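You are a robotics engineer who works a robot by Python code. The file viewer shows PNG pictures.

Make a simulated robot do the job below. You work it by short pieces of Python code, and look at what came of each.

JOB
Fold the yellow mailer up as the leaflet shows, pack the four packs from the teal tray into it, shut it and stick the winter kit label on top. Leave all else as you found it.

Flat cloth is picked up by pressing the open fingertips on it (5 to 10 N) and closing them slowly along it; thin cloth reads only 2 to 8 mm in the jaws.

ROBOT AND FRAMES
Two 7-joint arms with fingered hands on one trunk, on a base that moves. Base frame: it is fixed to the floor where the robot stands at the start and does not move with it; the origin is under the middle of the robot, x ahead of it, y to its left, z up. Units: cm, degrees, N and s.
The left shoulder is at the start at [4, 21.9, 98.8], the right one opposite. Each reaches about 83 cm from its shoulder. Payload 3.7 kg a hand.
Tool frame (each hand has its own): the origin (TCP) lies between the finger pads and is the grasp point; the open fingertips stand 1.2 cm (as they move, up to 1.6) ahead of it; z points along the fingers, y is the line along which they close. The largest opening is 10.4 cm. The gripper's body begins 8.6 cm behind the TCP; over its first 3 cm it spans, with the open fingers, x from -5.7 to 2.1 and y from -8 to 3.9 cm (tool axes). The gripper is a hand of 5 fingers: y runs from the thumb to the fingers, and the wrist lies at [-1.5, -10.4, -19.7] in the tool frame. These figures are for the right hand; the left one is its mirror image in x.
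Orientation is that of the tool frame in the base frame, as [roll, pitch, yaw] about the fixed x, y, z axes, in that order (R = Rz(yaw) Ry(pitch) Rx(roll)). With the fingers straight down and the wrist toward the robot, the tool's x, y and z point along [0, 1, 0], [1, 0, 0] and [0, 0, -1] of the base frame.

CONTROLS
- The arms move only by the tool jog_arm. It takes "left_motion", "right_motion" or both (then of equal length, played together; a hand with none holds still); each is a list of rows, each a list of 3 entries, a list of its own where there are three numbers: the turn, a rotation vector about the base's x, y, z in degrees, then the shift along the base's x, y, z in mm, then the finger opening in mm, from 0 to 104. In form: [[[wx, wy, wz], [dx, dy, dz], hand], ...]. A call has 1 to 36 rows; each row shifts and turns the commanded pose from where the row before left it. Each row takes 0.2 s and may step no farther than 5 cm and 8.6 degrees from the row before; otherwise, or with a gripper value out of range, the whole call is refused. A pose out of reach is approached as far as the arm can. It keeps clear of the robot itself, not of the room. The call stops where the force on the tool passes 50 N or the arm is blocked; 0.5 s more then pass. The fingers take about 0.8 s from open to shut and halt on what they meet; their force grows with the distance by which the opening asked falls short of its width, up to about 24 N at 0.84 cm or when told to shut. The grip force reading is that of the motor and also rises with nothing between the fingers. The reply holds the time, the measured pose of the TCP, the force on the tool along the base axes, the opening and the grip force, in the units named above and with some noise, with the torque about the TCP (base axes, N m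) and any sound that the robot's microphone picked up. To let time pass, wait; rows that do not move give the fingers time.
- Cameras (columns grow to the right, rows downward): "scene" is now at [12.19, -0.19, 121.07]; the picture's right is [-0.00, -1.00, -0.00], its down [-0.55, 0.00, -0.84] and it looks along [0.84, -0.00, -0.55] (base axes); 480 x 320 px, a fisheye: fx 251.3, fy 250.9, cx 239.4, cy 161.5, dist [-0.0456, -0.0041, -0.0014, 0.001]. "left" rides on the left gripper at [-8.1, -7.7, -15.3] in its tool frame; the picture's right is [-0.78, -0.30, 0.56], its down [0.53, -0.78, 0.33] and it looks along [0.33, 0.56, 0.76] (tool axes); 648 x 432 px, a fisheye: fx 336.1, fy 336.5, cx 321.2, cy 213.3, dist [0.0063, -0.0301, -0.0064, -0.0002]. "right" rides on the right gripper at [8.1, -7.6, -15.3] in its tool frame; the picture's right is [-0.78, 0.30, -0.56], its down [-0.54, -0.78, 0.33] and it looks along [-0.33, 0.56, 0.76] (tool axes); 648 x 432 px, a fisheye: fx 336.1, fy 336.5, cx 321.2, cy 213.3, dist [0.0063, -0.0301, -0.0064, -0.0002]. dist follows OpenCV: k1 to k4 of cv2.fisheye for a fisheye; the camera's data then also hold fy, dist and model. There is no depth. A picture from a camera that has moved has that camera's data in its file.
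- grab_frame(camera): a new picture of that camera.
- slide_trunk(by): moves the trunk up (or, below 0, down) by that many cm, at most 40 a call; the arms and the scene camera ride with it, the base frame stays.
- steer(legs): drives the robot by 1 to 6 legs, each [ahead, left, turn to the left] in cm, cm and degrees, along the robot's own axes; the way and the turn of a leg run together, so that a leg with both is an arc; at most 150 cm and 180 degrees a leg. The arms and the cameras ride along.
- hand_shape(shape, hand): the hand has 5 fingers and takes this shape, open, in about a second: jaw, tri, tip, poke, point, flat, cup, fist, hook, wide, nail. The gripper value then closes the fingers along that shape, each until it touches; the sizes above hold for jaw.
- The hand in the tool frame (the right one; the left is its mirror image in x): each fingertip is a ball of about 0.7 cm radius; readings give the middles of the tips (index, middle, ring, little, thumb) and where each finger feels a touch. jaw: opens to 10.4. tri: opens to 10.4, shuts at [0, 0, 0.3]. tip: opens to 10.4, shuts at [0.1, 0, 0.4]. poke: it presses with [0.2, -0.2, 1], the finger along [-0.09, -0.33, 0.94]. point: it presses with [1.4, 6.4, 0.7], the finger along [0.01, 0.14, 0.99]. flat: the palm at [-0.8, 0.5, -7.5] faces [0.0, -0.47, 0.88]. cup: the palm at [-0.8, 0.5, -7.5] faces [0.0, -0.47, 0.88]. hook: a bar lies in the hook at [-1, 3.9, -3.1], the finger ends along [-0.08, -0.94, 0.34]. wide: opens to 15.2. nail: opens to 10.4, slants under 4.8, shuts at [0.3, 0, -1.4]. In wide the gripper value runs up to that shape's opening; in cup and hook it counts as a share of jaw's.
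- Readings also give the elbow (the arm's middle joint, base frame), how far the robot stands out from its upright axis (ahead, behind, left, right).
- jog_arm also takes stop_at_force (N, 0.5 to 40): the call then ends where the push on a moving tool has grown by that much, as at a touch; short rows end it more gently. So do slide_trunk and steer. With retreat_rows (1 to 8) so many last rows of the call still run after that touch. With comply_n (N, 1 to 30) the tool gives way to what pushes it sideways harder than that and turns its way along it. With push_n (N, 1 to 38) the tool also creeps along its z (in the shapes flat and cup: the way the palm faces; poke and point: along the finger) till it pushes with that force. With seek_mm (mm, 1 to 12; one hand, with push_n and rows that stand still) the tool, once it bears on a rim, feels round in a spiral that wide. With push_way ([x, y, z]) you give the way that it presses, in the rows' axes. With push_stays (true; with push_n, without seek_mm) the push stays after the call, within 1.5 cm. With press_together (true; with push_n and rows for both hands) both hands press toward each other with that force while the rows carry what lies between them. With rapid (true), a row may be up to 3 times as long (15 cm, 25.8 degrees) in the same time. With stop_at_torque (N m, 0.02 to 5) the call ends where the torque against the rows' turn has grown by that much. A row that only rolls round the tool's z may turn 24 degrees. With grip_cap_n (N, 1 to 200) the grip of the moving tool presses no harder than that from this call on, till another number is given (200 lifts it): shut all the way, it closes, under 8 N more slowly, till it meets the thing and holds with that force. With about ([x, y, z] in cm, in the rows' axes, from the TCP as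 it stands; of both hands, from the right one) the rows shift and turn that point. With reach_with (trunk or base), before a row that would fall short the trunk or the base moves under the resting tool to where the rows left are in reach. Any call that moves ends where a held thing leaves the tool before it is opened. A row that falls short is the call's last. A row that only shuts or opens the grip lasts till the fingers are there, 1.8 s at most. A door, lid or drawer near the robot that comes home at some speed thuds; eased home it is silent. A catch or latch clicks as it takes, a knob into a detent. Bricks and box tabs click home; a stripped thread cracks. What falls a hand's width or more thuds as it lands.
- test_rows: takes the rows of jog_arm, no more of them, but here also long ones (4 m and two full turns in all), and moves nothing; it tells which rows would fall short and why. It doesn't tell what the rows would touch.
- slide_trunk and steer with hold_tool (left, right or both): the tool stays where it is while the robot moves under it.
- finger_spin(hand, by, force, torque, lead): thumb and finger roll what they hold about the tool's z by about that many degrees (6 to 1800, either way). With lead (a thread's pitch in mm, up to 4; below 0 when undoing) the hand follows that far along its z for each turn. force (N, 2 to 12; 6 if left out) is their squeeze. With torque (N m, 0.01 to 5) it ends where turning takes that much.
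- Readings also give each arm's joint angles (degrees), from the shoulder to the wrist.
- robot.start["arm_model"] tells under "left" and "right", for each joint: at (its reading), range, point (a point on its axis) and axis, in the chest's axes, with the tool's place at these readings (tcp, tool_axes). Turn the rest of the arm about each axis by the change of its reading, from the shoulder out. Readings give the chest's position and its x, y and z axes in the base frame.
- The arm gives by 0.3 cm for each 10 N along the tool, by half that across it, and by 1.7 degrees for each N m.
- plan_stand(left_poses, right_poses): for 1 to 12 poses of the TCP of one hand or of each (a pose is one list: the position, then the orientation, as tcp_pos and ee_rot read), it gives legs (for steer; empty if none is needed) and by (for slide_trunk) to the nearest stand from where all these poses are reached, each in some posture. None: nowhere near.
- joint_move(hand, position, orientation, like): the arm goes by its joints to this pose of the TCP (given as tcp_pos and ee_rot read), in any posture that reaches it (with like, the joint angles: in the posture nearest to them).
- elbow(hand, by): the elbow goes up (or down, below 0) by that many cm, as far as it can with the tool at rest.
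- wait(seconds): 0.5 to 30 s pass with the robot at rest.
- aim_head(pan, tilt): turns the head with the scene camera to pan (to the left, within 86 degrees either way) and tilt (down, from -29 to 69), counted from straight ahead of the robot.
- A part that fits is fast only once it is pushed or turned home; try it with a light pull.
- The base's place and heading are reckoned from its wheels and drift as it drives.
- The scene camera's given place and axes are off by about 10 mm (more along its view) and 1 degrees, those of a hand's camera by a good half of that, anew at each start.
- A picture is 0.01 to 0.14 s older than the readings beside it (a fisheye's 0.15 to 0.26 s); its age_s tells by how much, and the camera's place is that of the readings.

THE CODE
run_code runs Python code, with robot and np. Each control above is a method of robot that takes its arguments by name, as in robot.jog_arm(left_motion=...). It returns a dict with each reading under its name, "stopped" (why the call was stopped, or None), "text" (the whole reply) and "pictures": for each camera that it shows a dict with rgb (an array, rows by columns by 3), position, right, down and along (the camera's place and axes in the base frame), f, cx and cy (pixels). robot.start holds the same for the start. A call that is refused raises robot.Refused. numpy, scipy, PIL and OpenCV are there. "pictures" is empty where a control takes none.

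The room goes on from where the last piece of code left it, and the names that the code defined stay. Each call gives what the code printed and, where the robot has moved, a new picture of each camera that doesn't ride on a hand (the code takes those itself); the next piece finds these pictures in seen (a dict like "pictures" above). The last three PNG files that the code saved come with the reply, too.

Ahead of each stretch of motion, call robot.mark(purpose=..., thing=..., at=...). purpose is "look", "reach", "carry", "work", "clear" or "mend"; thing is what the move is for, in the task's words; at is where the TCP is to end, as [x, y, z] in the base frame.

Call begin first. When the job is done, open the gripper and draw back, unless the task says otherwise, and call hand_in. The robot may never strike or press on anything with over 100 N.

Request:
begin()

```text
The code runs in /workdir/runs/start0.
time: 0.0
left_tcp_pos: [43.96, 18.06, 88.26]
left_ee_rot: [-180.0, -0.2, 89.9]
left_ft_force: [0.2, -0.4, -0.1]
left_moment: [-0.01, -0.01, 0.02]
left_gripper_width: 10.38
left_finger_force: 0.1
left_shape: jaw
left_fingertips: [[-0.62, 5.85, 0.29], [1.09, 5.93, 0.43], [2.73, 5.94, -0.01], [4.29, 5.65, -1.84], [-0.08, -5.96, 0.19]]
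left_joint angles: [65.1, 41.1, -38.6, 126.8, 54.7, -113.7, 57.3]
left_elbow: [27.2, 41.65, 89.83]
right_tcp_pos: [38.71, -54.27, 93.08]
right_ee_rot: [180.0, -0.2, 89.9]
right_ft_force: [-1.3, 0.8, 0.0]
right_moment: [-0.02, 0.05, 0.01]
right_gripper_width: 10.37
right_finger_force: 0.1
right_shape: jaw
right_fingertips: [[0.66, 5.76, 0.27], [-1.08, 5.85, 0.47], [-2.84, 5.92, -0.01], [-4.33, 5.74, -1.87], [0.04, -5.94, 0.23]]
right_joint angles: [53.3, 101.8, -34.3, 95.6, 100.0, -71.6, -1.1]
right_elbow: [0.72, -53.16, 103.4]
trunk travel left (down, up): [-22.5, 24.6]
robot x, y, heading: [-0.14, 0.02, -0.3]
stands out: [51.6, 42.8, 49.3, 60.8]
chest position: [0.04, -0.04, 98.7]
chest axes: [[1.0, 0.0, -0.0003], [0.0, 1.0, 0.0013], [0.0003, -0.0013, 1.0]]
head pan, tilt: [-0.2, 33.3]
at 0 s; pictures: scene
```

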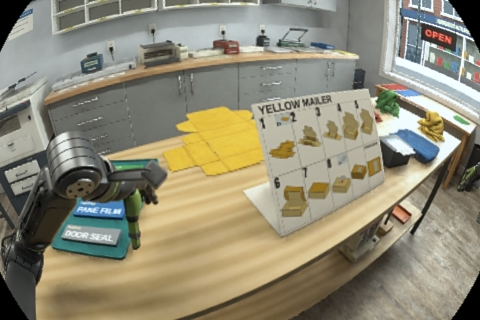

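```python
from PIL import Image
import cv2, json
print(robot.start.keys())
print(robot.start['arm_model'])
def save(p,name,s=1,crop=None):
    im=Image.fromarray(p['rgb'] if isinstance(p,dict) else p)
    if crop: im=im.crop(crop)
    if s!=1: im=im.resize((int(im.width*s),int(im.height*s)),Image.LANCZOS)
    im.save(name)
P={}
for c in ['scene','left','right']:
    r=robot.grab_frame(camera=c)
    P[c]=r['pictures'][c]
    print({k:v for k,v in P[c].items() if k!='rgb'})
save(P['scene'],'s.png',3)
save(P['left'],'l.png',2)
save(P['right'],'r.png',2)
```

```text
dict_keys(['stopped', 'text', 'time', 'left_tcp_pos', 'left_ee_rot', 'left_ft_force', 'left_moment', 'left_gripper_width', 'left_finger_force', 'left_shape', 'left_fingertips', 'left_joint angles', 'left_elbow', 'right_tcp_pos', 'right_ee_rot', 'right_ft_force', 'right_moment', 'right_gripper_width', 'right_finger_force', 'right_shape', 'right_fingertips', 'right_joint angles', 'right_elbow', 'trunk travel left (down, up)', 'robot x, y, heading', 'stands out', 'chest position', 'chest axes', 'head pan, tilt', 'pictures', 'arm_model'])
{'left': {'at': [65.09, 41.12, -38.65, 126.77, 54.7, -113.7, 57.32], 'range': [[-66.0, 170.0], [-23.0, 147.0], [-147.0, 147.0], [2.0, 144.0], [-164.0, 164.0], [-115.0, 115.0], [-172.0, 172.0]], 'point': [[3.97, 15.19, 0.04], [3.97, 22.04, 0.03], [10.47, 28.3, -2.99], [27.05, 41.95, -8.98], [30.41, 35.23, -3.04], [33.46, 19.9, 9.3], [36.77, 19.9, 4.91]], 'axis': [[0.0, -1.0, 0.0013], [0.421, 0.0012, 0.9071], [-0.6833, -0.6572, 0.318], [0.203, -0.5894, -0.7819], [-0.1528, 0.7697, -0.6198], [-0.672, -0.5408, -0.5059], [-0.602, 0.0013, 0.7985]], 'slides': [False, False, False, False, False, False, False], 'tcp': [43.91, 18.37, -10.42], 'tool_axes': [[0.0, 1.0, -0.0016], [1.0, 0.0, 0.0003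], [0.0003, -0.0016, -1.0]]}, 'right': {'at': [53.34, 101.77, -34.31, 95.62, 100.05, -71.64, -1.14], 'range': [[-66.0, 170.0], [-23.0, 147.0], [-147.0, 147.0], [2.0, 144.0], [-164.0, 164.0], [-115.0, 115.0], [-172.0, 172.0]], 'point': [[3.97, -14.93, 0.08], [3.97, -21.79, 0.09], [2.41, -31.1, 1.26], [0.65, -53.06, 4.66], [9.38, -55.2, 7.97], [28.24, -55.57, 14.33], [31.55, -55.57, 9.94]], 'axis': [[0.0, -1.0, 0.0013], [-0.5969, -0.001, -0.8023], [-0.1637, -0.9788, 0.123], [-0.3124, 0.1697, 0.9347], [0.9473, -0.0182, 0.3199], [-0.0157, -0.9998, -0.0103], [0.6021, -0.0012, -0.7984]], 'slides': [False, False, False, False, False, False, False], 'tcp': [38.69, -54.1, -5.39], 'tool_axes': [[-0.0002, 1.0, -0.0017], [1.0, 0.0002, 0.0004], [0.0004, -0.0017, -1.0]]}}
{'position': array([ 12.19,  -0.19, 121.07]), 'right': array([-0.003 , -1.    , -0.0013]), 'down': array([-0.5494,  0.0027, -0.8356]), 'along': array([ 0.8356, -0.0018, -0.5494]), 'f': 251.3, 'cx': 239.4, 'cy': 161.5, 'fy': 250.9, 'dist': array([-0.0456, -0.0041, -0.0014,  0.001 ]), 'model': 'fisheye', 'age_s': 0.236}
{'position': array([ 36.4 ,  10.09, 103.67]), 'right': array([-0.2958, -0.7757, -0.5575]), 'down': array([-0.7772,  0.5348, -0.3317]), 'along': array([ 0.5554,  0.3352, -0.7611]), 'f': 336.1, 'cx': 321.2, 'cy': 213.3, 'fy': 336.5, 'dist': array([ 0.0063, -0.0301, -0.0064, -0.0002]), 'model': 'fisheye', 'age_s': 0.24}
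{'position': array([ 31.01, -46.08, 108.46]), 'right': array([ 0.2977, -0.7762,  0.5558]), 'down': array([-0.7764, -0.5356, -0.332 ]), 'along': array([ 0.5554, -0.3327, -0.7621]), 'f': 336.1, 'cx': 321.2, 'cy': 213.3, 'fy': 336.5, 'dist': array([ 0.0063, -0.0301, -0.0064, -0.0002]), 'model': 'fisheye', 'age_s': 0.207}
at 0 s; pictures: s.png, l.png, r.png
```

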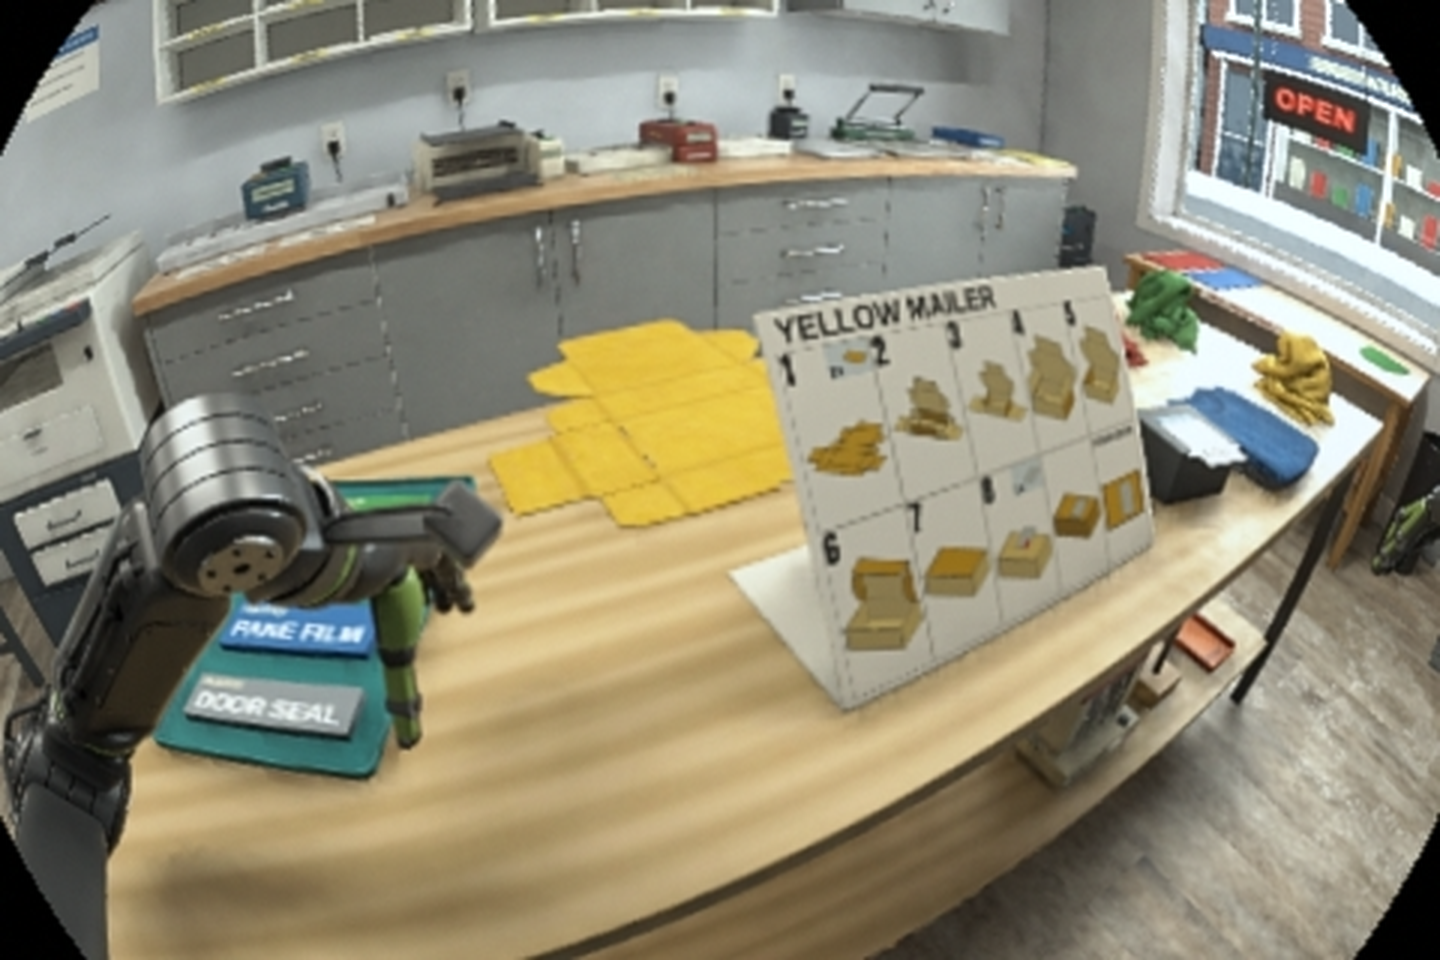

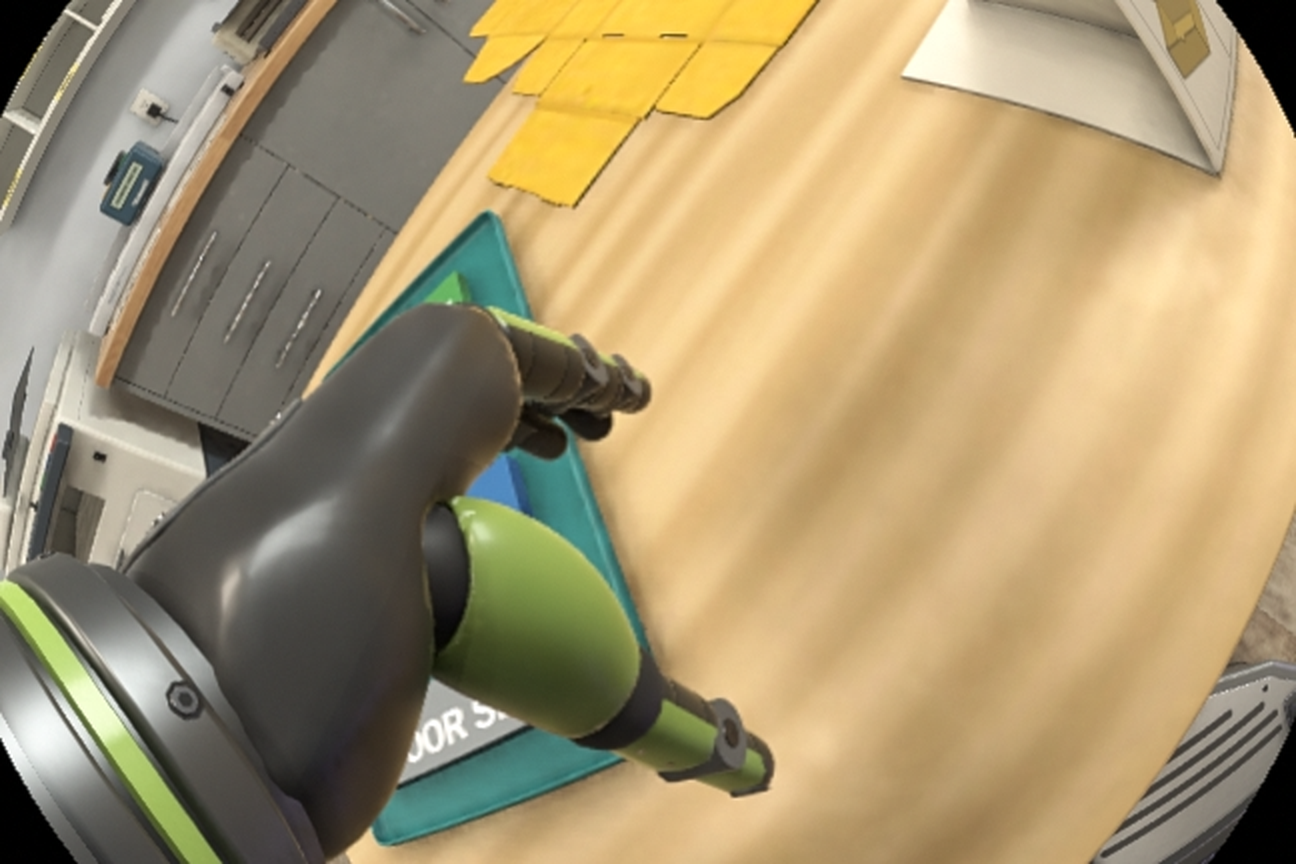

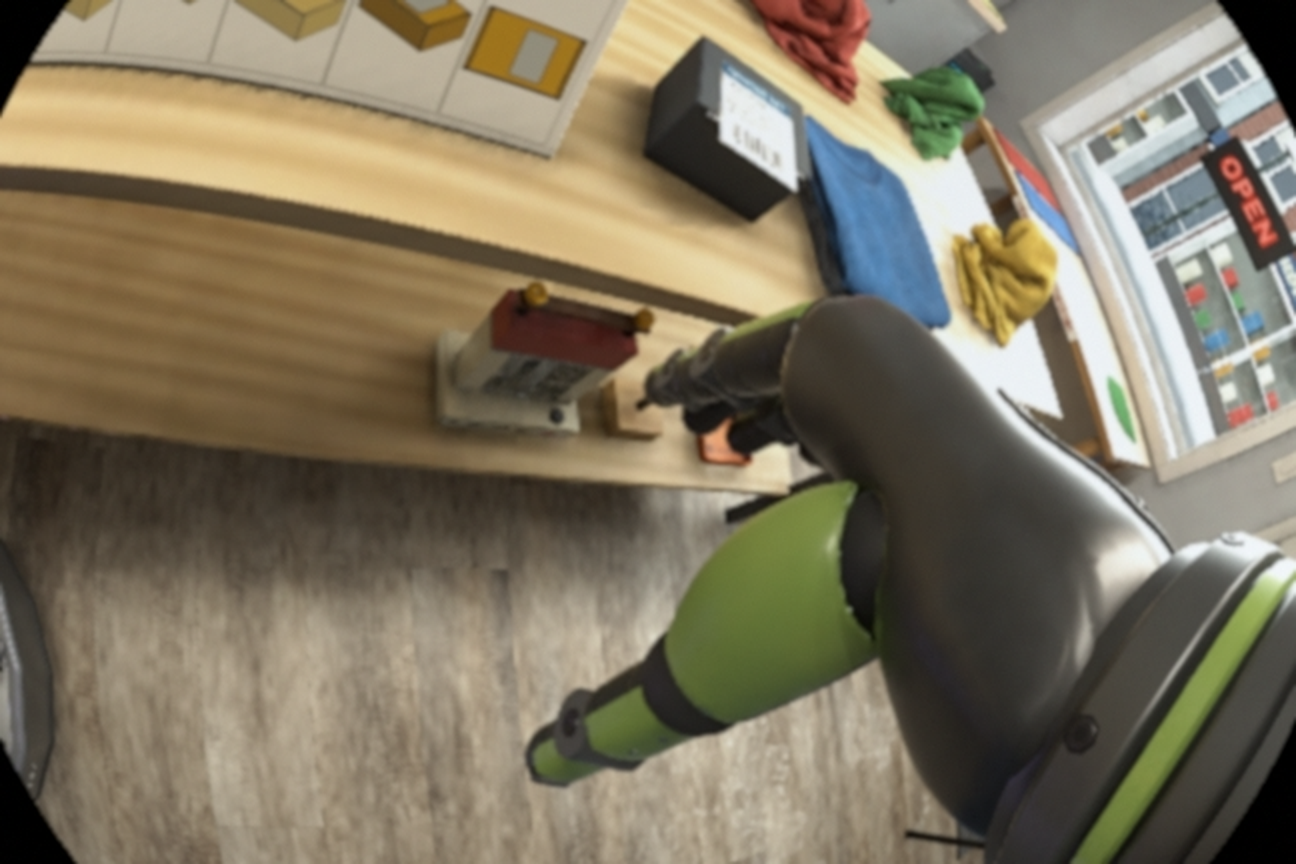

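```python
def avg(c,n=8):
    ps=[robot.grab_frame(camera=c)['pictures'][c] for _ in range(n)]
    p=dict(ps[-1]); p['rgb']=np.mean([q['rgb'].astype(float) for q in ps],0).round().astype(np.uint8)
    return p
S0=avg('scene'); L0=avg('left',4); R0=avg('right',4)
save(S0,'a.png',9,(245,80,395,240))
save(S0,'b.png',8,(150,95,280,190))
def ray(p,u,v):
    K=np.array([[p['f'],0,p['cx']],[0,p['fy'],p['cy']],[0,0,1]])
    x=(u-p['cx'])/p['f']; y=(v-p['cy'])/p['fy']
    td=np.hypot(x,y); t=td; k=p['dist']
    for _ in range(20):
        t=td/(1+k[0]*t**2+k[1]*t**4+k[2]*t**6+k[3]*t**8)
    s=np.sin(t)/td if td>1e-9 else 1
    d=p['right']*x*s+p['down']*y*s+p['along']*np.cos(t)
    return d/np.linalg.norm(d)
def onz(p,u,v,z):
    d=ray(p,u,v); return p['position']+d*(z-p['position'][2])/d[2]
def proj(p,X):
    X=np.asarray(X,float); d=X-p['position']
    x=d@p['right']; y=d@p['down']; z=d@p['along']
    r=np.hypot(x,y); t=np.arctan2(r,z); k=p['dist']
    td=t*(1+k[0]*t**2+k[1]*t**4+k[2]*t**6+k[3]*t**8)
    r=np.maximum(r,1e-9)
    return np.stack([p['cx']+p['f']*td*x/r,p['cy']+p['fy']*td*y/r],-1)
def tri(obs):
    A=np.zeros((3,3));b=np.zeros(3)
    for p,u,v in obs:
        d=ray(p,u,v);M=np.eye(3)-np.outer(d,d);A+=M;b+=M@p['position']
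    X=np.linalg.solve(A,b)
    return X.round(2),[ (proj(p,X)-[u,v]).round(1) for p,u,v in obs]
print('leaflet base corner',tri([(S0,728/3,572/3),(L0,902/2,76/2)]))
print('leaflet front left',tri([(S0,845/3,711/3),(L0,1218/2,174/2)]))
print('leaflet front right',tri([(S0,1153/3,551/3),(R0,551/2,156/2)]))
print('mailer',tri([(S0,515/3,516/3),(L0,573/2,207/2)]))
print('mailer',tri([(S0,489/3,458/3),(L0,489/2,178/2)]))
print('tray',tri([(S0,473/3,477/3),(L0,492/2,210/2)]))
```

```text
leaflet base corner (array([65.9 , -1.25, 76.49]), [array([ 0.2, -1.3]), array([1.5, 2.8])])
leaflet front left (array([ 48.87, -10.1 ,  76.54]), [array([ 0.7, -1.5]), array([0.7, 3.8])])
leaflet front right (array([ 65.76, -45.72,  78.45]), [array([-0.1, -2.9]), array([-4.1,  5.4])])
mailer (array([67.29, 18.59, 81.86]), [array([-0.5, -1.3]), array([3.1, 1.6])])
mailer (array([73.73, 22.47, 83.86]), [array([-0.5, -0.1]), array([ 1. , -0.5])])
tray (array([67.4 , 21.87, 85.65]), [array([0.1, 0. ]), array([-0.3,  0.2])])
at 0 s; pictures: a.png, b.png
```

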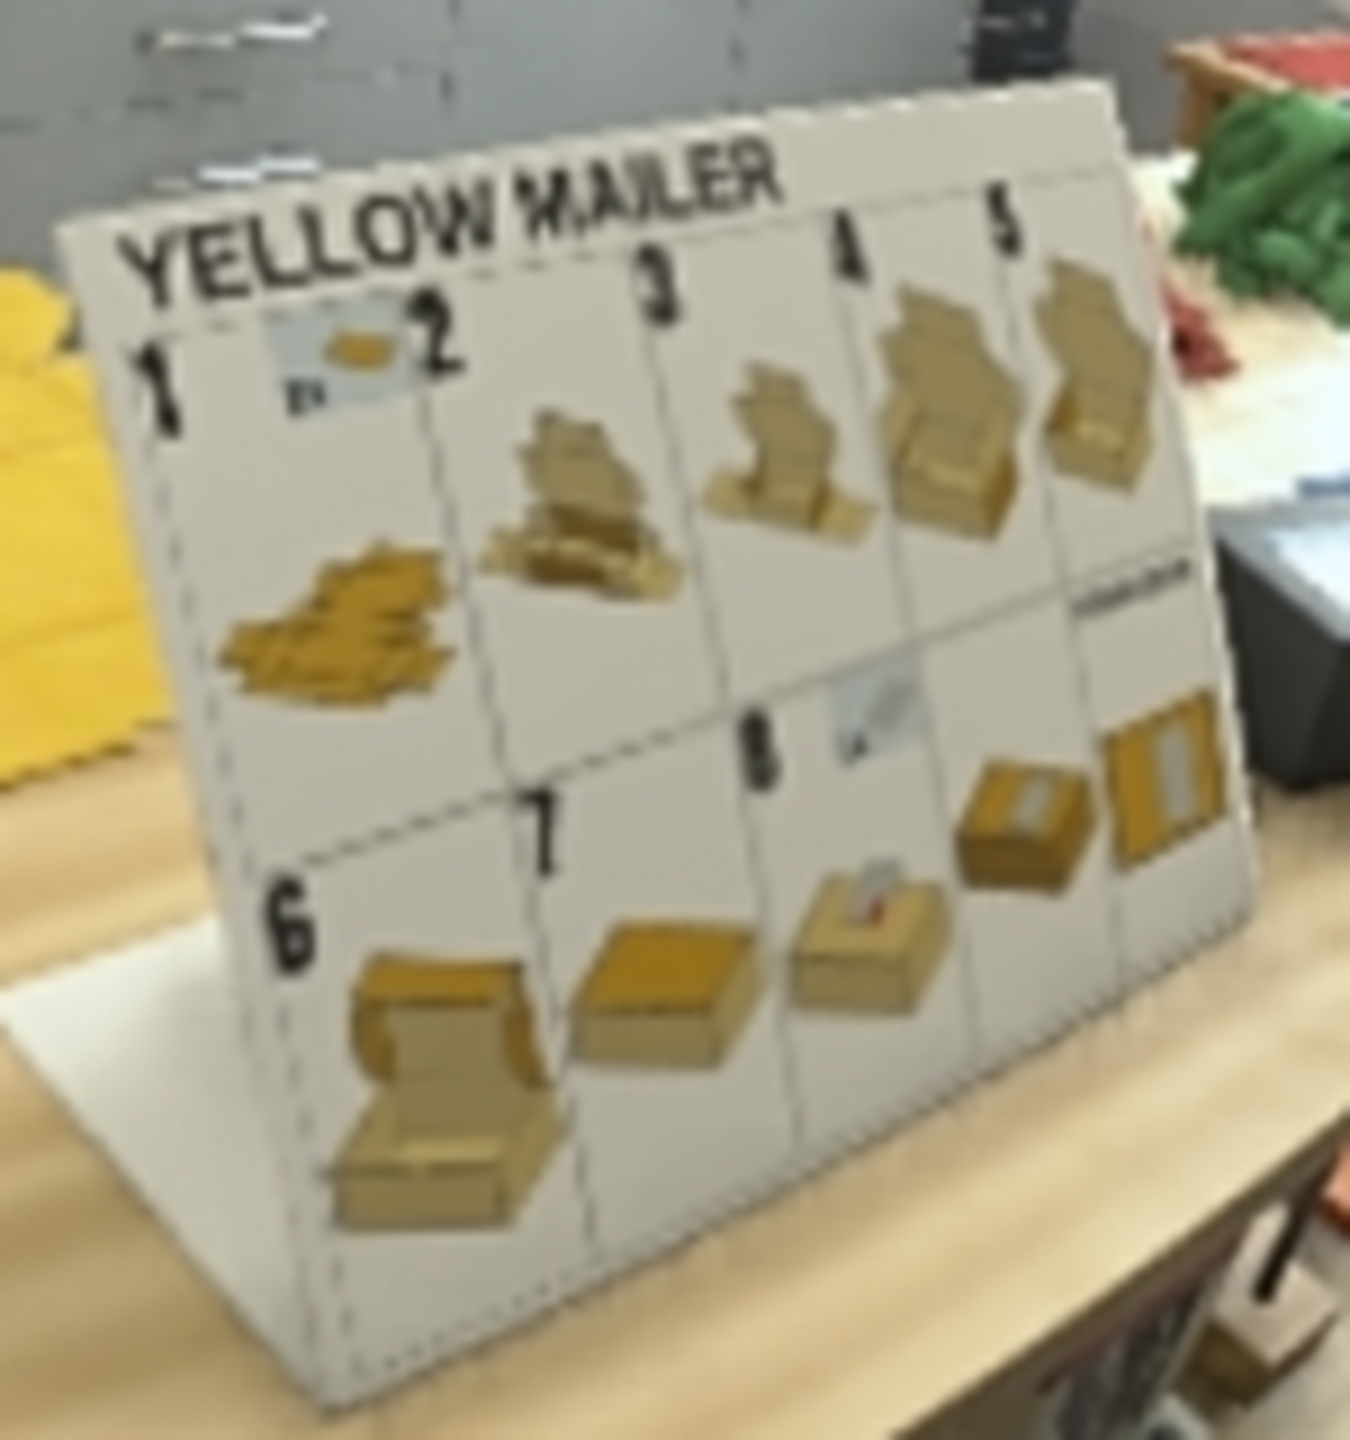

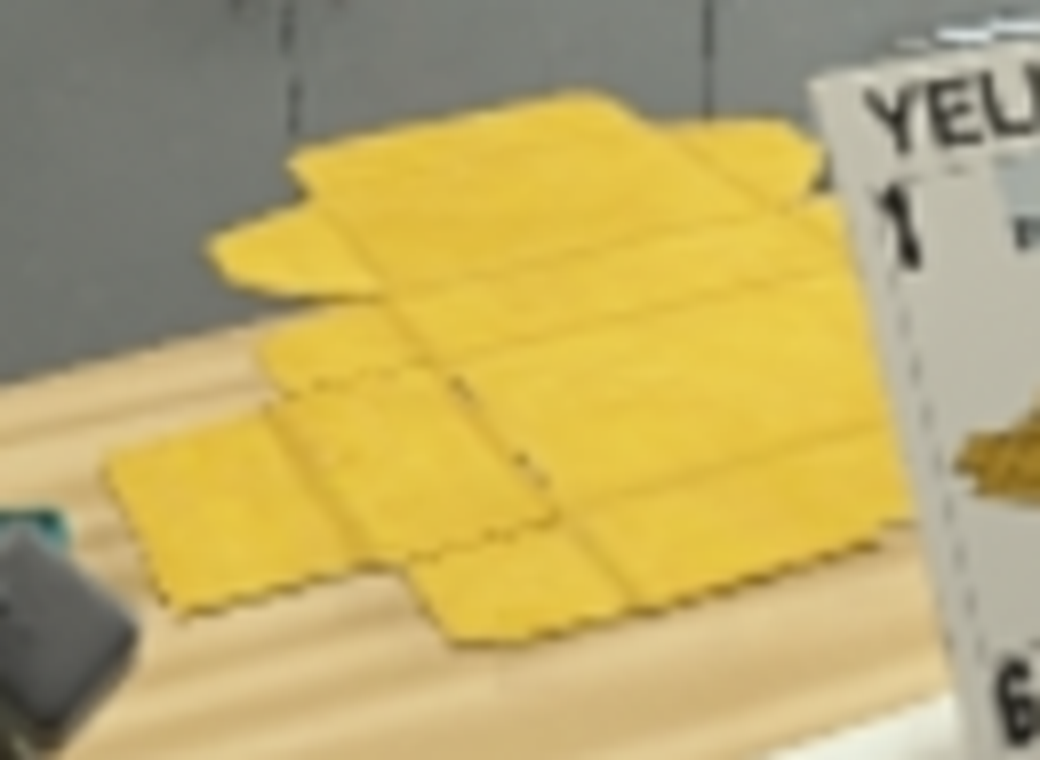

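```python
def ortho(p,z,x0,x1,y0,y1,ppc=10,grid=10,F=None):
    # image up = +x, image left = +y
    xs=np.arange(x1,x0,-1/ppc); ys=np.arange(y1,y0,-1/ppc)
    X,Y=np.meshgrid(xs,ys,indexing='ij')
    Pt=np.stack([X,Y,np.full_like(X,z)],-1)
    if F is not None: Pt=F(Pt)
    uv=proj(p,Pt).astype(np.float32)
    im=cv2.remap(p['rgb'],uv[...,0],uv[...,1],cv2.INTER_CUBIC)
    im=np.ascontiguousarray(im)
    if grid:
        ov=im.copy()
        for x in np.arange(np.ceil(x0/grid)*grid,x1,grid):
            r=int(round((x1-x)*ppc)); cv2.line(ov,(0,r),(im.shape[1],r),(0,0,255),1); cv2.putText(im,'%g'%x,(2,r-2),0,0.45,(255,0,0),1);cv2.putText(ov,'%g'%x,(2,r-2),0,0.45,(255,0,0),1)
        for y in np.arange(np.ceil(y0/grid)*grid,y1,grid):
            c=int(round((y1-y)*ppc)); cv2.line(ov,(c,0),(c,im.shape[0]),(0,0,255),1); cv2.putText(im,'%g'%y,(c+2,12),0,0.45,(255,0,0),1);cv2.putText(ov,'%g'%y,(c+2,12),0,0.45,(255,0,0),1)
        im=cv2.addWeighted(im,0.7,ov,0.3,0)
    return im
save(ortho(S0,76,0,150,-100,80,7),'a.png')
save(ortho(L0,76,0,150,-100,80,7),'b.png')
save(ortho(R0,76,0,150,-130,50,7),'c.png')
```

```text
at 0 s; pictures: a.png, b.png, c.png
```

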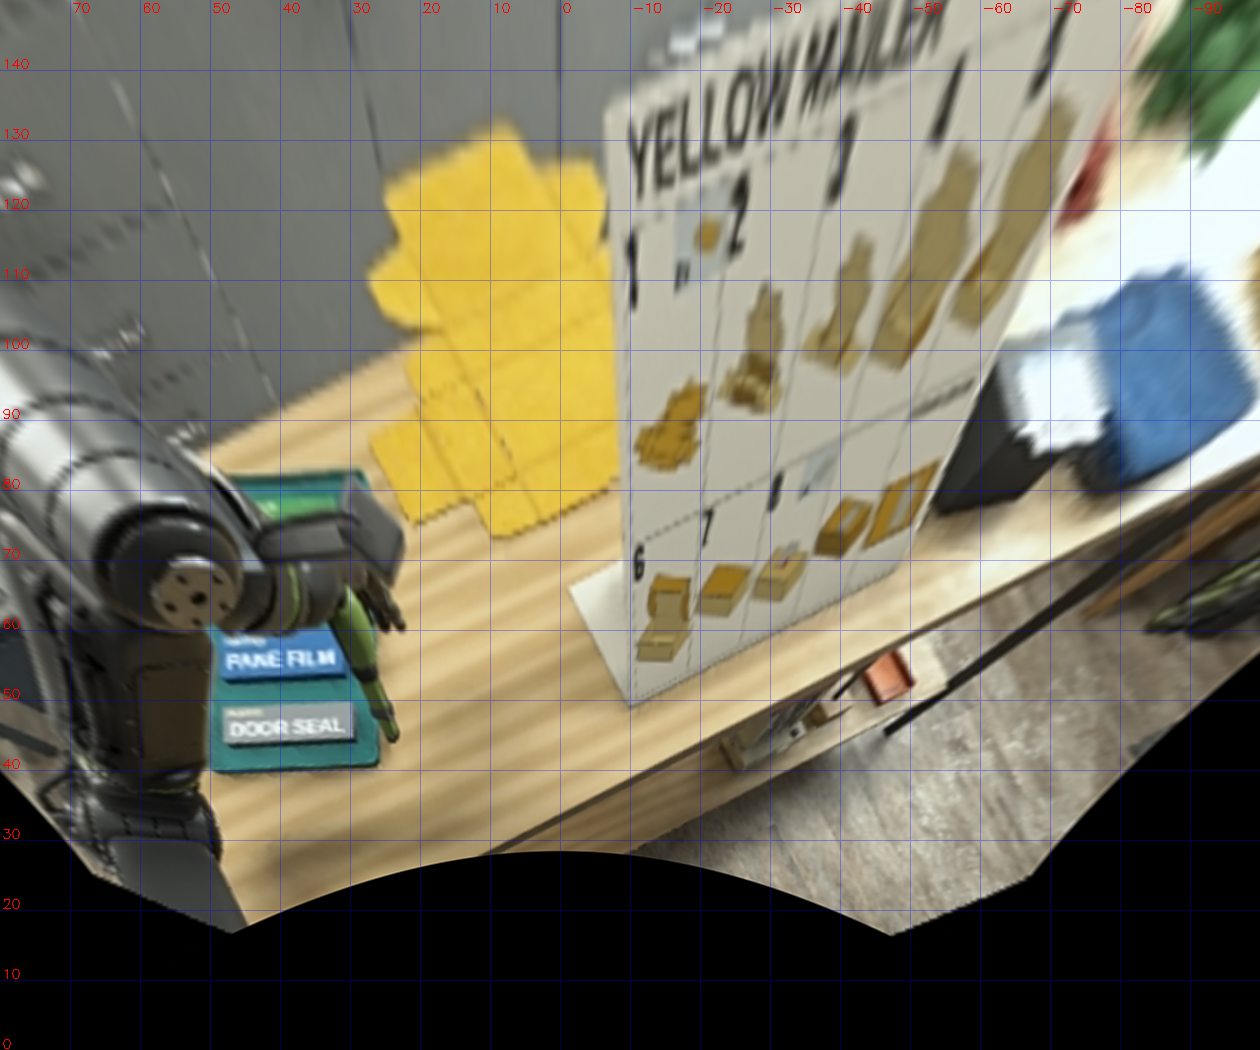

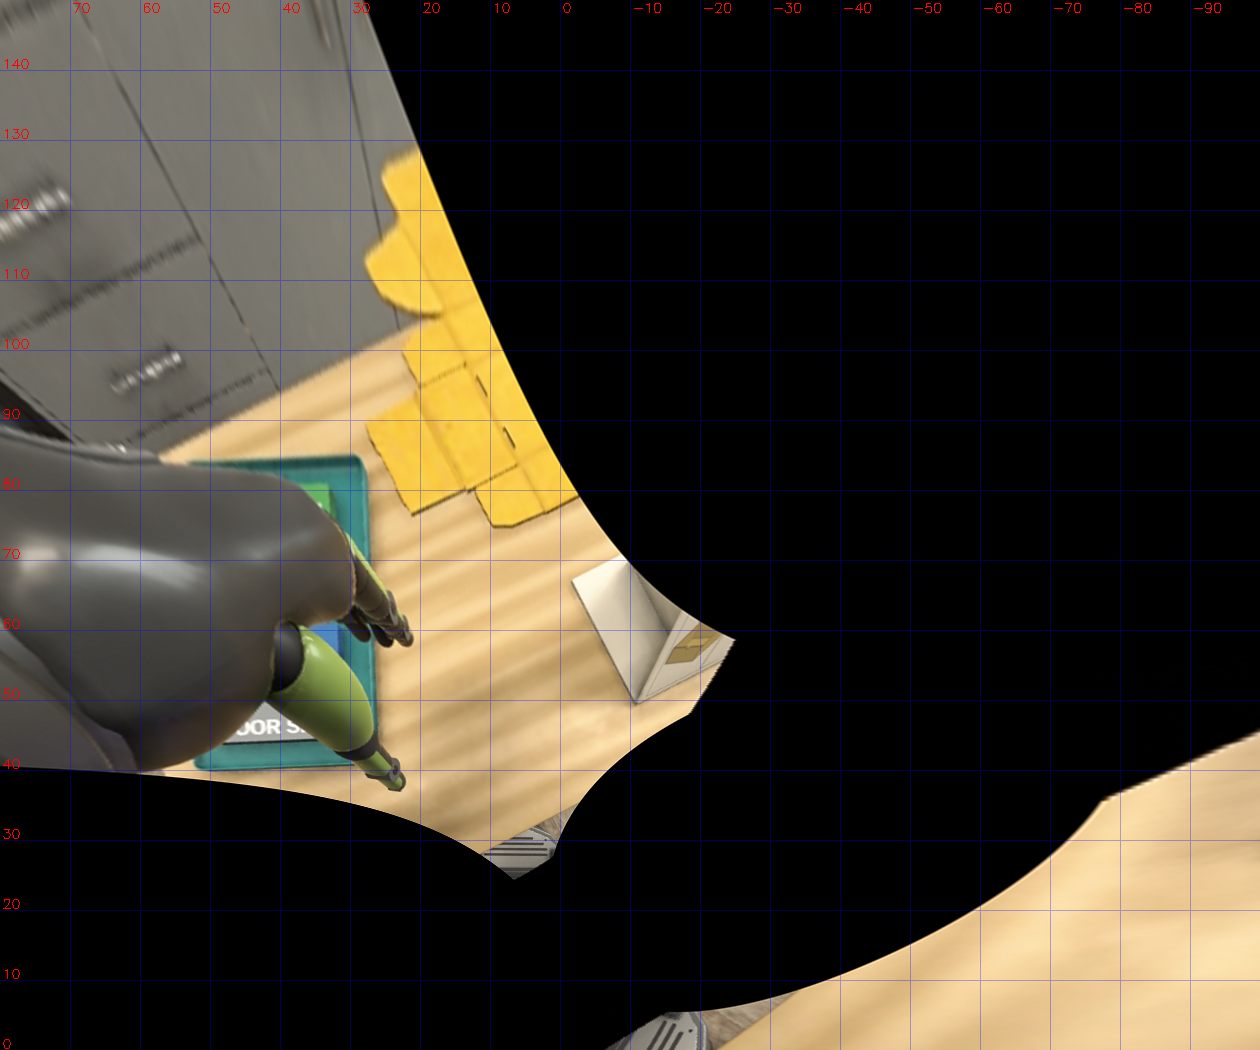

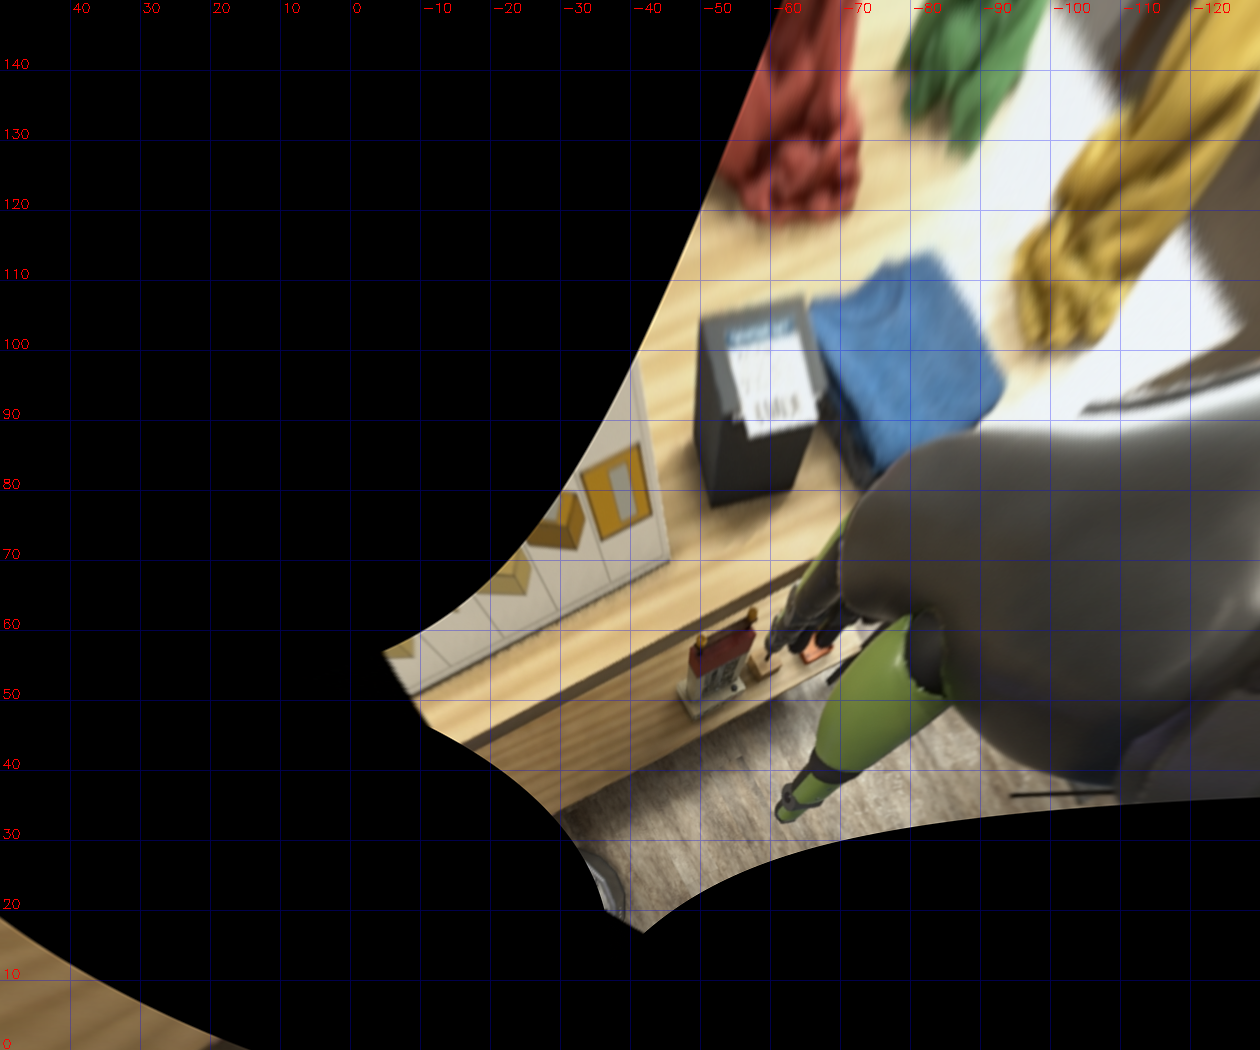

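```python
robot.mark(purpose="look",thing="bench and the way round it",at=[43.96,18.06,88.26])
r=robot.aim_head(pan=70,tilt=30)
print(r['text'])
S1=avg('scene',4)
save(S1,'a.png',3)
save(ortho(S1,76,-100,150,-20,250,4,20),'b.png')
```

```text
time: 1.8
left_tcp_pos: [43.98, 18.08, 88.25]
left_ee_rot: [-180.0, -0.2, 89.9]
left_ft_force: [-0.6, -0.1, -0.2]
left_moment: [-0.01, 0.02, 0.0]
left_gripper_width: 10.38
left_finger_force: 0.0
left_shape: jaw
left_fingertips: [[-0.62, 5.85, 0.29], [1.09, 5.93, 0.43], [2.73, 5.94, -0.01], [4.29, 5.65, -1.84], [-0.08, -5.96, 0.19]]
left_joint angles: [65.1, 41.1, -38.7, 126.7, 54.7, -113.7, 57.3]
left_elbow: [27.2, 41.65, 89.83]
right_tcp_pos: [38.73, -54.26, 93.06]
right_ee_rot: [180.0, -0.2, 89.9]
right_ft_force: [-1.3, 0.2, 0.5]
right_moment: [-0.03, 0.01, 0.0]
right_gripper_width: 10.37
right_finger_force: 0.0
right_shape: jaw
right_fingertips: [[0.66, 5.76, 0.27], [-1.08, 5.85, 0.47], [-2.84, 5.92, -0.01], [-4.33, 5.74, -1.87], [0.04, -5.94, 0.23]]
right_joint angles: [53.3, 101.7, -34.3, 95.5, 100.0, -71.7, -1.1]
right_elbow: [0.72, -53.16, 103.4]
trunk travel left (down, up): [-22.5, 24.6]
robot x, y, heading: [-0.14, 0.02, -0.3]
stands out: [51.6, 42.8, 49.3, 60.8]
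chest position: [0.04, -0.03, 98.7]
chest axes: [[1.0, 0.0, -0.0003], [0.0, 1.0, 0.0013], [0.0003, -0.0013, 1.0]]
head pan, tilt: [70.0, 30.1]
at 2 s; pictures: scene, a.png, b.png
```

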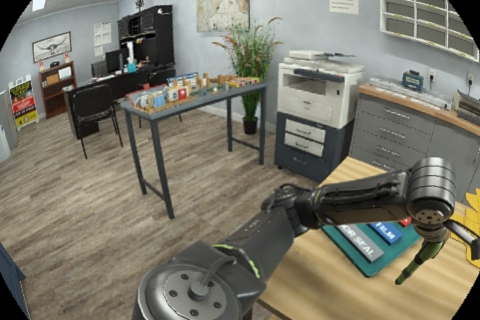

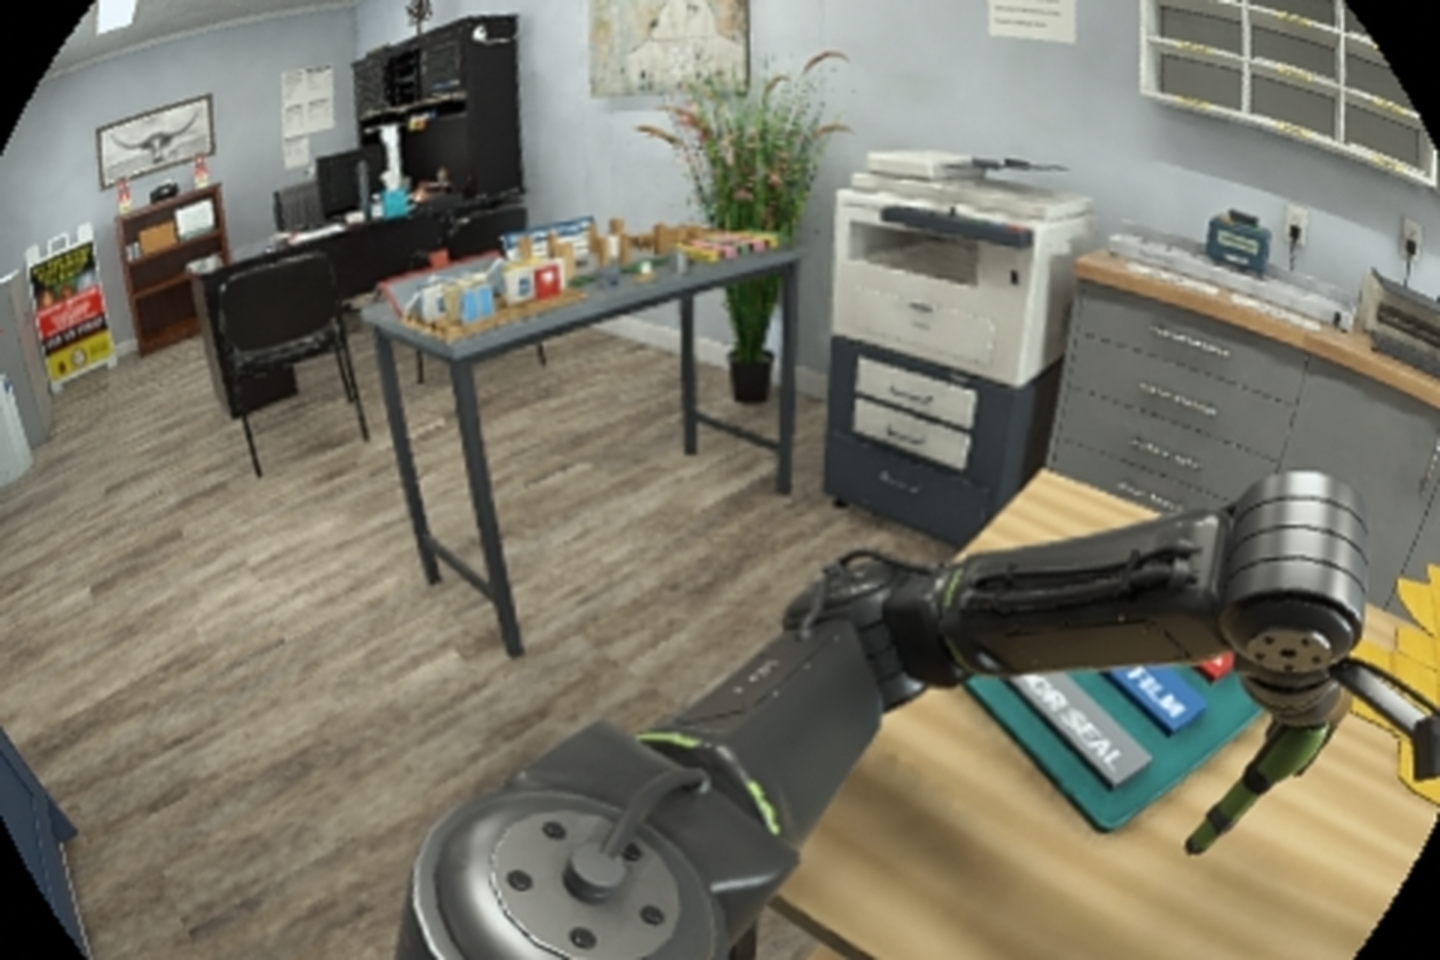

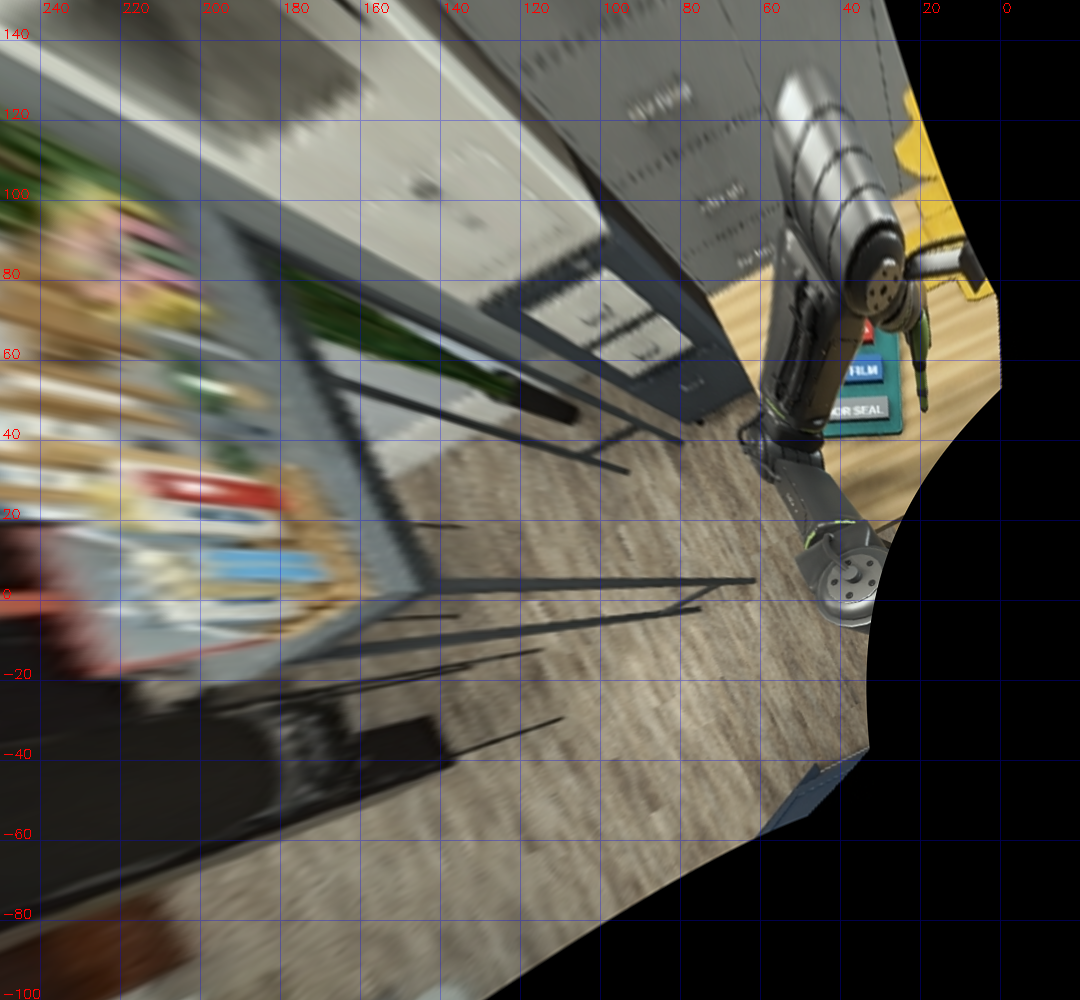

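```python
th=np.radians(28)
def UV(X): 
    X=np.asarray(X); return np.array([X[0]*np.cos(th)+X[1]*np.sin(th),-X[0]*np.sin(th)+X[1]*np.cos(th),X[2]]).round(1)
for n,(u,v,z) in {'bench far left':(1043,467,76),'bench left edge':(955,555,76),'bench near':(775,893,76),'bench near2':(870,958,76),'side table leg1':(515,657,0),'leg2':(785,493,0),'leg3':(690,453,0),'copier L':(826,500,5),'copier R':(960,545,5),'counter corner':(1079,258,90),'counter':(1438,385,90),'blue':(77,835,76)}.items():
    X=onz(S1,u/3,v/3,z); print(n,X.round(1),UV(X))
for n,(u,v,z) in {'counter corner':(135,298,90),'counter':(700,182,90),'counter R':(1076,167,90),'bench R':(1385,423,76),'bench near':(560,955,76),'bench near':(1200,590,76)}.items():
    X=onz(S0,u/3,v/3,z); print(n,X.round(1),UV(X))
print(tri([(S0,135/3,298/3),(L0,98/2,385/2)]))
for (u,v) in [(1218,665),(1296,665),(1105,850)]:
    print(onz(L0,u/2,v/2,20),onz(L0,u/2,v/2,30))
for (u,v) in [(50,700),(0,540),(35,795)]:
    print(onz(R0,u/2,v/2,10),onz(R0,u/2,v/2,20))
save(R0,'a.png',6,(200,0,420,120))
```

```text
bench far left [75.9 73.1 76. ] [101.3  28.9  76. ]
bench left edge [51.4 60.7 76. ] [73.9 29.5 76. ]
bench near [17.6 31.5 76. ] [30.3 19.5 76. ]
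bench near2 [21.1 24.2 76. ] [30.  11.5 76. ]
side table leg1 [  3.7 146.6   0. ] [ 72.1 127.7   0. ]
leg2 [ 95.7 195.2   0. ] [176.2 127.4   0. ]
leg3 [ 76.  231.5   0. ] [175.8 168.8   0. ]
copier L [102.  179.5   5. ] [174.3 110.6   5. ]
copier R [127.  143.9   5. ] [179.7  67.4   5. ]
counter corner [141.8 132.9  90. ] [187.6  50.8  90. ]
counter [193.8  47.4  90. ] [193.3 -49.1  90. ]
blue [-40.5  45.8  76. ] [-14.2  59.4  76. ]
counter corner [133.5 125.4  90. ] [176.8  48.1  90. ]
counter [186.4   3.5  90. ] [166.2 -84.4  90. ]
counter R [ 277.5 -136.1   90. ] [ 181.1 -250.5   90. ]
bench R [ 102.5 -133.9   76. ] [  27.6 -166.4   76. ]
bench near [ 60.4 -50.5  76. ] [ 29.6 -73.   76. ]
(array([132.  , 124.3 ,  90.06]), [array([-0.3,  0.5]), array([-0.3, -0.9])])
[24.24896174 -9.08763809 20.        ] [25.70121921 -6.79558143 30.        ]
[ 16.33717661 -19.50097147  20.        ] [ 18.7350281  -15.96434288  30.        ]
[11.41218244 11.88367533 20.        ] [14.3986552  11.66930037 30.        ]
[ 10.17575492 -22.81058129  10.        ] [ 12.291766   -25.17391856  20.        ]
[24.51283104 -4.81075685 10.        ] [25.17271007 -9.00222985 20.        ]
[ -5.91859416 -24.64595151  10.        ] [ -2.16797521 -26.82288107  20.        ]
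at 2 s; pictures: a.png
```

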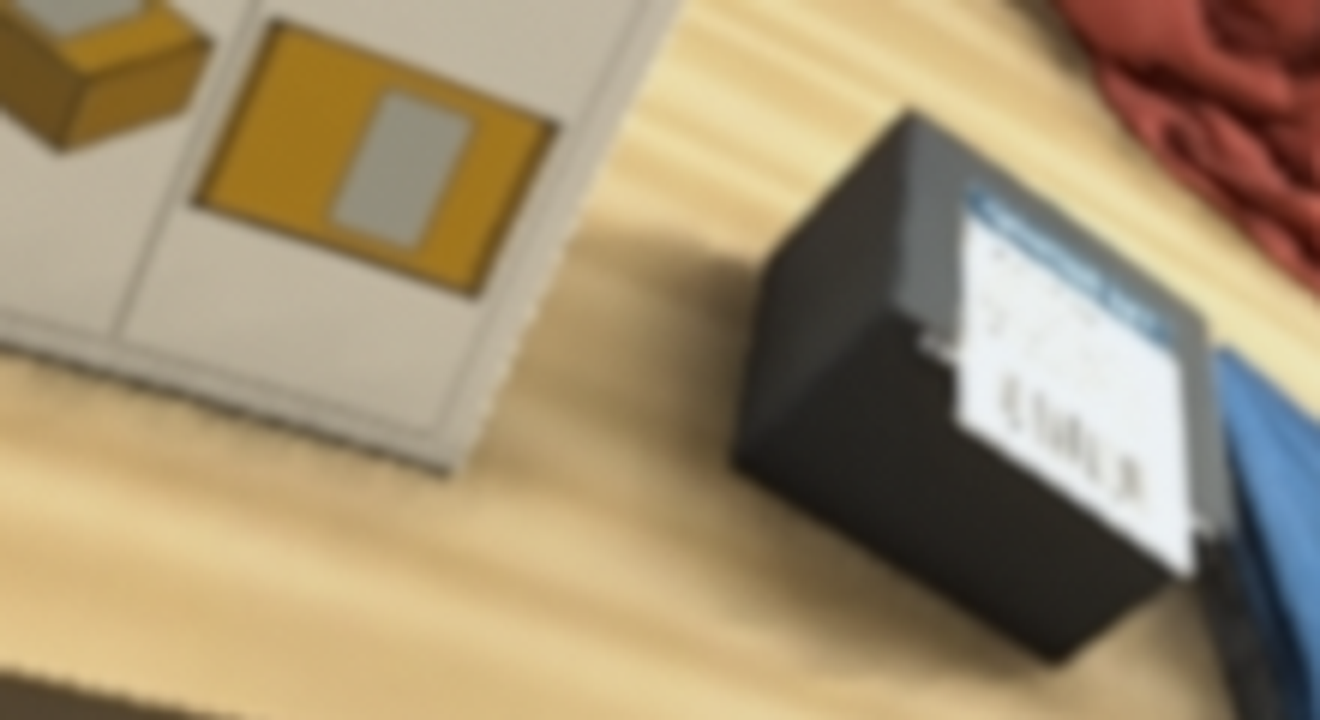

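```python
def XY(u,v,z=76): return np.array([u*np.cos(th)-v*np.sin(th),u*np.sin(th)+v*np.cos(th),z])
def q(lp=None,rp=None):
    kw={}
    if lp: kw['left_poses']=lp
    if rp: kw['right_poses']=rp
    try:
        r=robot.plan_stand(**kw); print(r['text'])
    except Exception as e: print('ref',e)
def pose(u,v,z,yaw,tilt=0): return [float(a) for a in XY(u,v,z)]+[180+tilt,0,90+28+yaw]
q([pose(85,-40,78,0)],[pose(85,-52,78,0)])
q([pose(85,-52,78,180)],[pose(85,-40,78,180)])
q([pose(72,-35,78,0)])
q([pose(80,-35,78,0)])
q([pose(80,-35,78,0,-45)])
q([pose(80,-35,78,0,45)])
q([pose(110,-45,78,180)])
q([pose(110,-45,78,-90)])
q([pose(70,-45,78,180)])
```

```text
legs: None
by: None
legs: [[120.0, 45.0, 0.0], [0.0, 0.0, -90.0]]
by: 0.0
legs: [[15.0, -15.0, 0.0], [0.0, 0.0, -15.0]]
by: 0.0
legs: [[15.0, -15.0, 0.0], [0.0, 0.0, -30.0]]
by: 0.0
legs: [[15.0, -15.0, 0.0], [0.0, 0.0, -15.0]]
by: 0.0
legs: [[120.0, 45.0, 0.0], [0.0, 0.0, 90.0]]
by: 0.0
legs: [[120.0, 45.0, 0.0], [0.0, 0.0, -60.0]]
by: 0.0
legs: [[120.0, 45.0, 0.0], [0.0, 0.0, -60.0]]
by: 0.0
legs: [[22.5, -30.0, 0.0], [0.0, 0.0, -60.0]]
by: 0.0
at 2 s; pictures: scene
```

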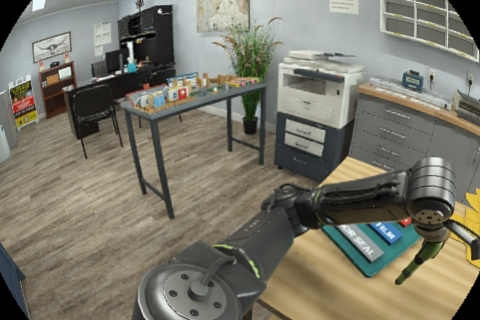

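```python
from scipy.spatial.transform import Rotation as Rot, Slerp
AM=robot.start['arm_model']
ST=dict(robot.start)
def upd(r):
    global ST
    if 'left_tcp_pos' in r: ST=r
    return r
def Rm(h,r=None): return Rot.from_euler('xyz',(r or ST)[h+'_ee_rot'],degrees=True)
def Pm(h,r=None): return np.array((r or ST)[h+'_tcp_pos'],float)
def fk(h,q):
    m=AM[h]; R=np.eye(3); t=np.zeros(3); pts=[]
    for i in range(7):
        p=np.array(m['point'][i]); a=np.array(m['axis'][i]); a=a/np.linalg.norm(a)
        pts.append(R@p+t)
        Ri=Rot.from_rotvec(a*np.radians(q[i]-m['at'][i])).as_matrix()
        t=R@(p-Ri@p)+t; R=R@Ri
    return R@np.array(m['tcp'])+t, R@np.array(m['tool_axes']).T, np.array(pts)
robot.mark(purpose="look",thing="floor on the way round the bench",at=[43.96,18.06,88.26])
r=upd(robot.aim_head(pan=86,tilt=30))
S2=avg('scene',3)
save(S2,'a.png',3)
Ft=lambda Pt: np.stack([Pt[...,0]*np.cos(th)-Pt[...,1]*np.sin(th),Pt[...,0]*np.sin(th)+Pt[...,1]*np.cos(th),Pt[...,2]],-1)
save(ortho(S2,0,-150,220,-20,300,3,20,Ft),'b.png')
```

```text
at 3 s; pictures: scene, a.png, b.png
```

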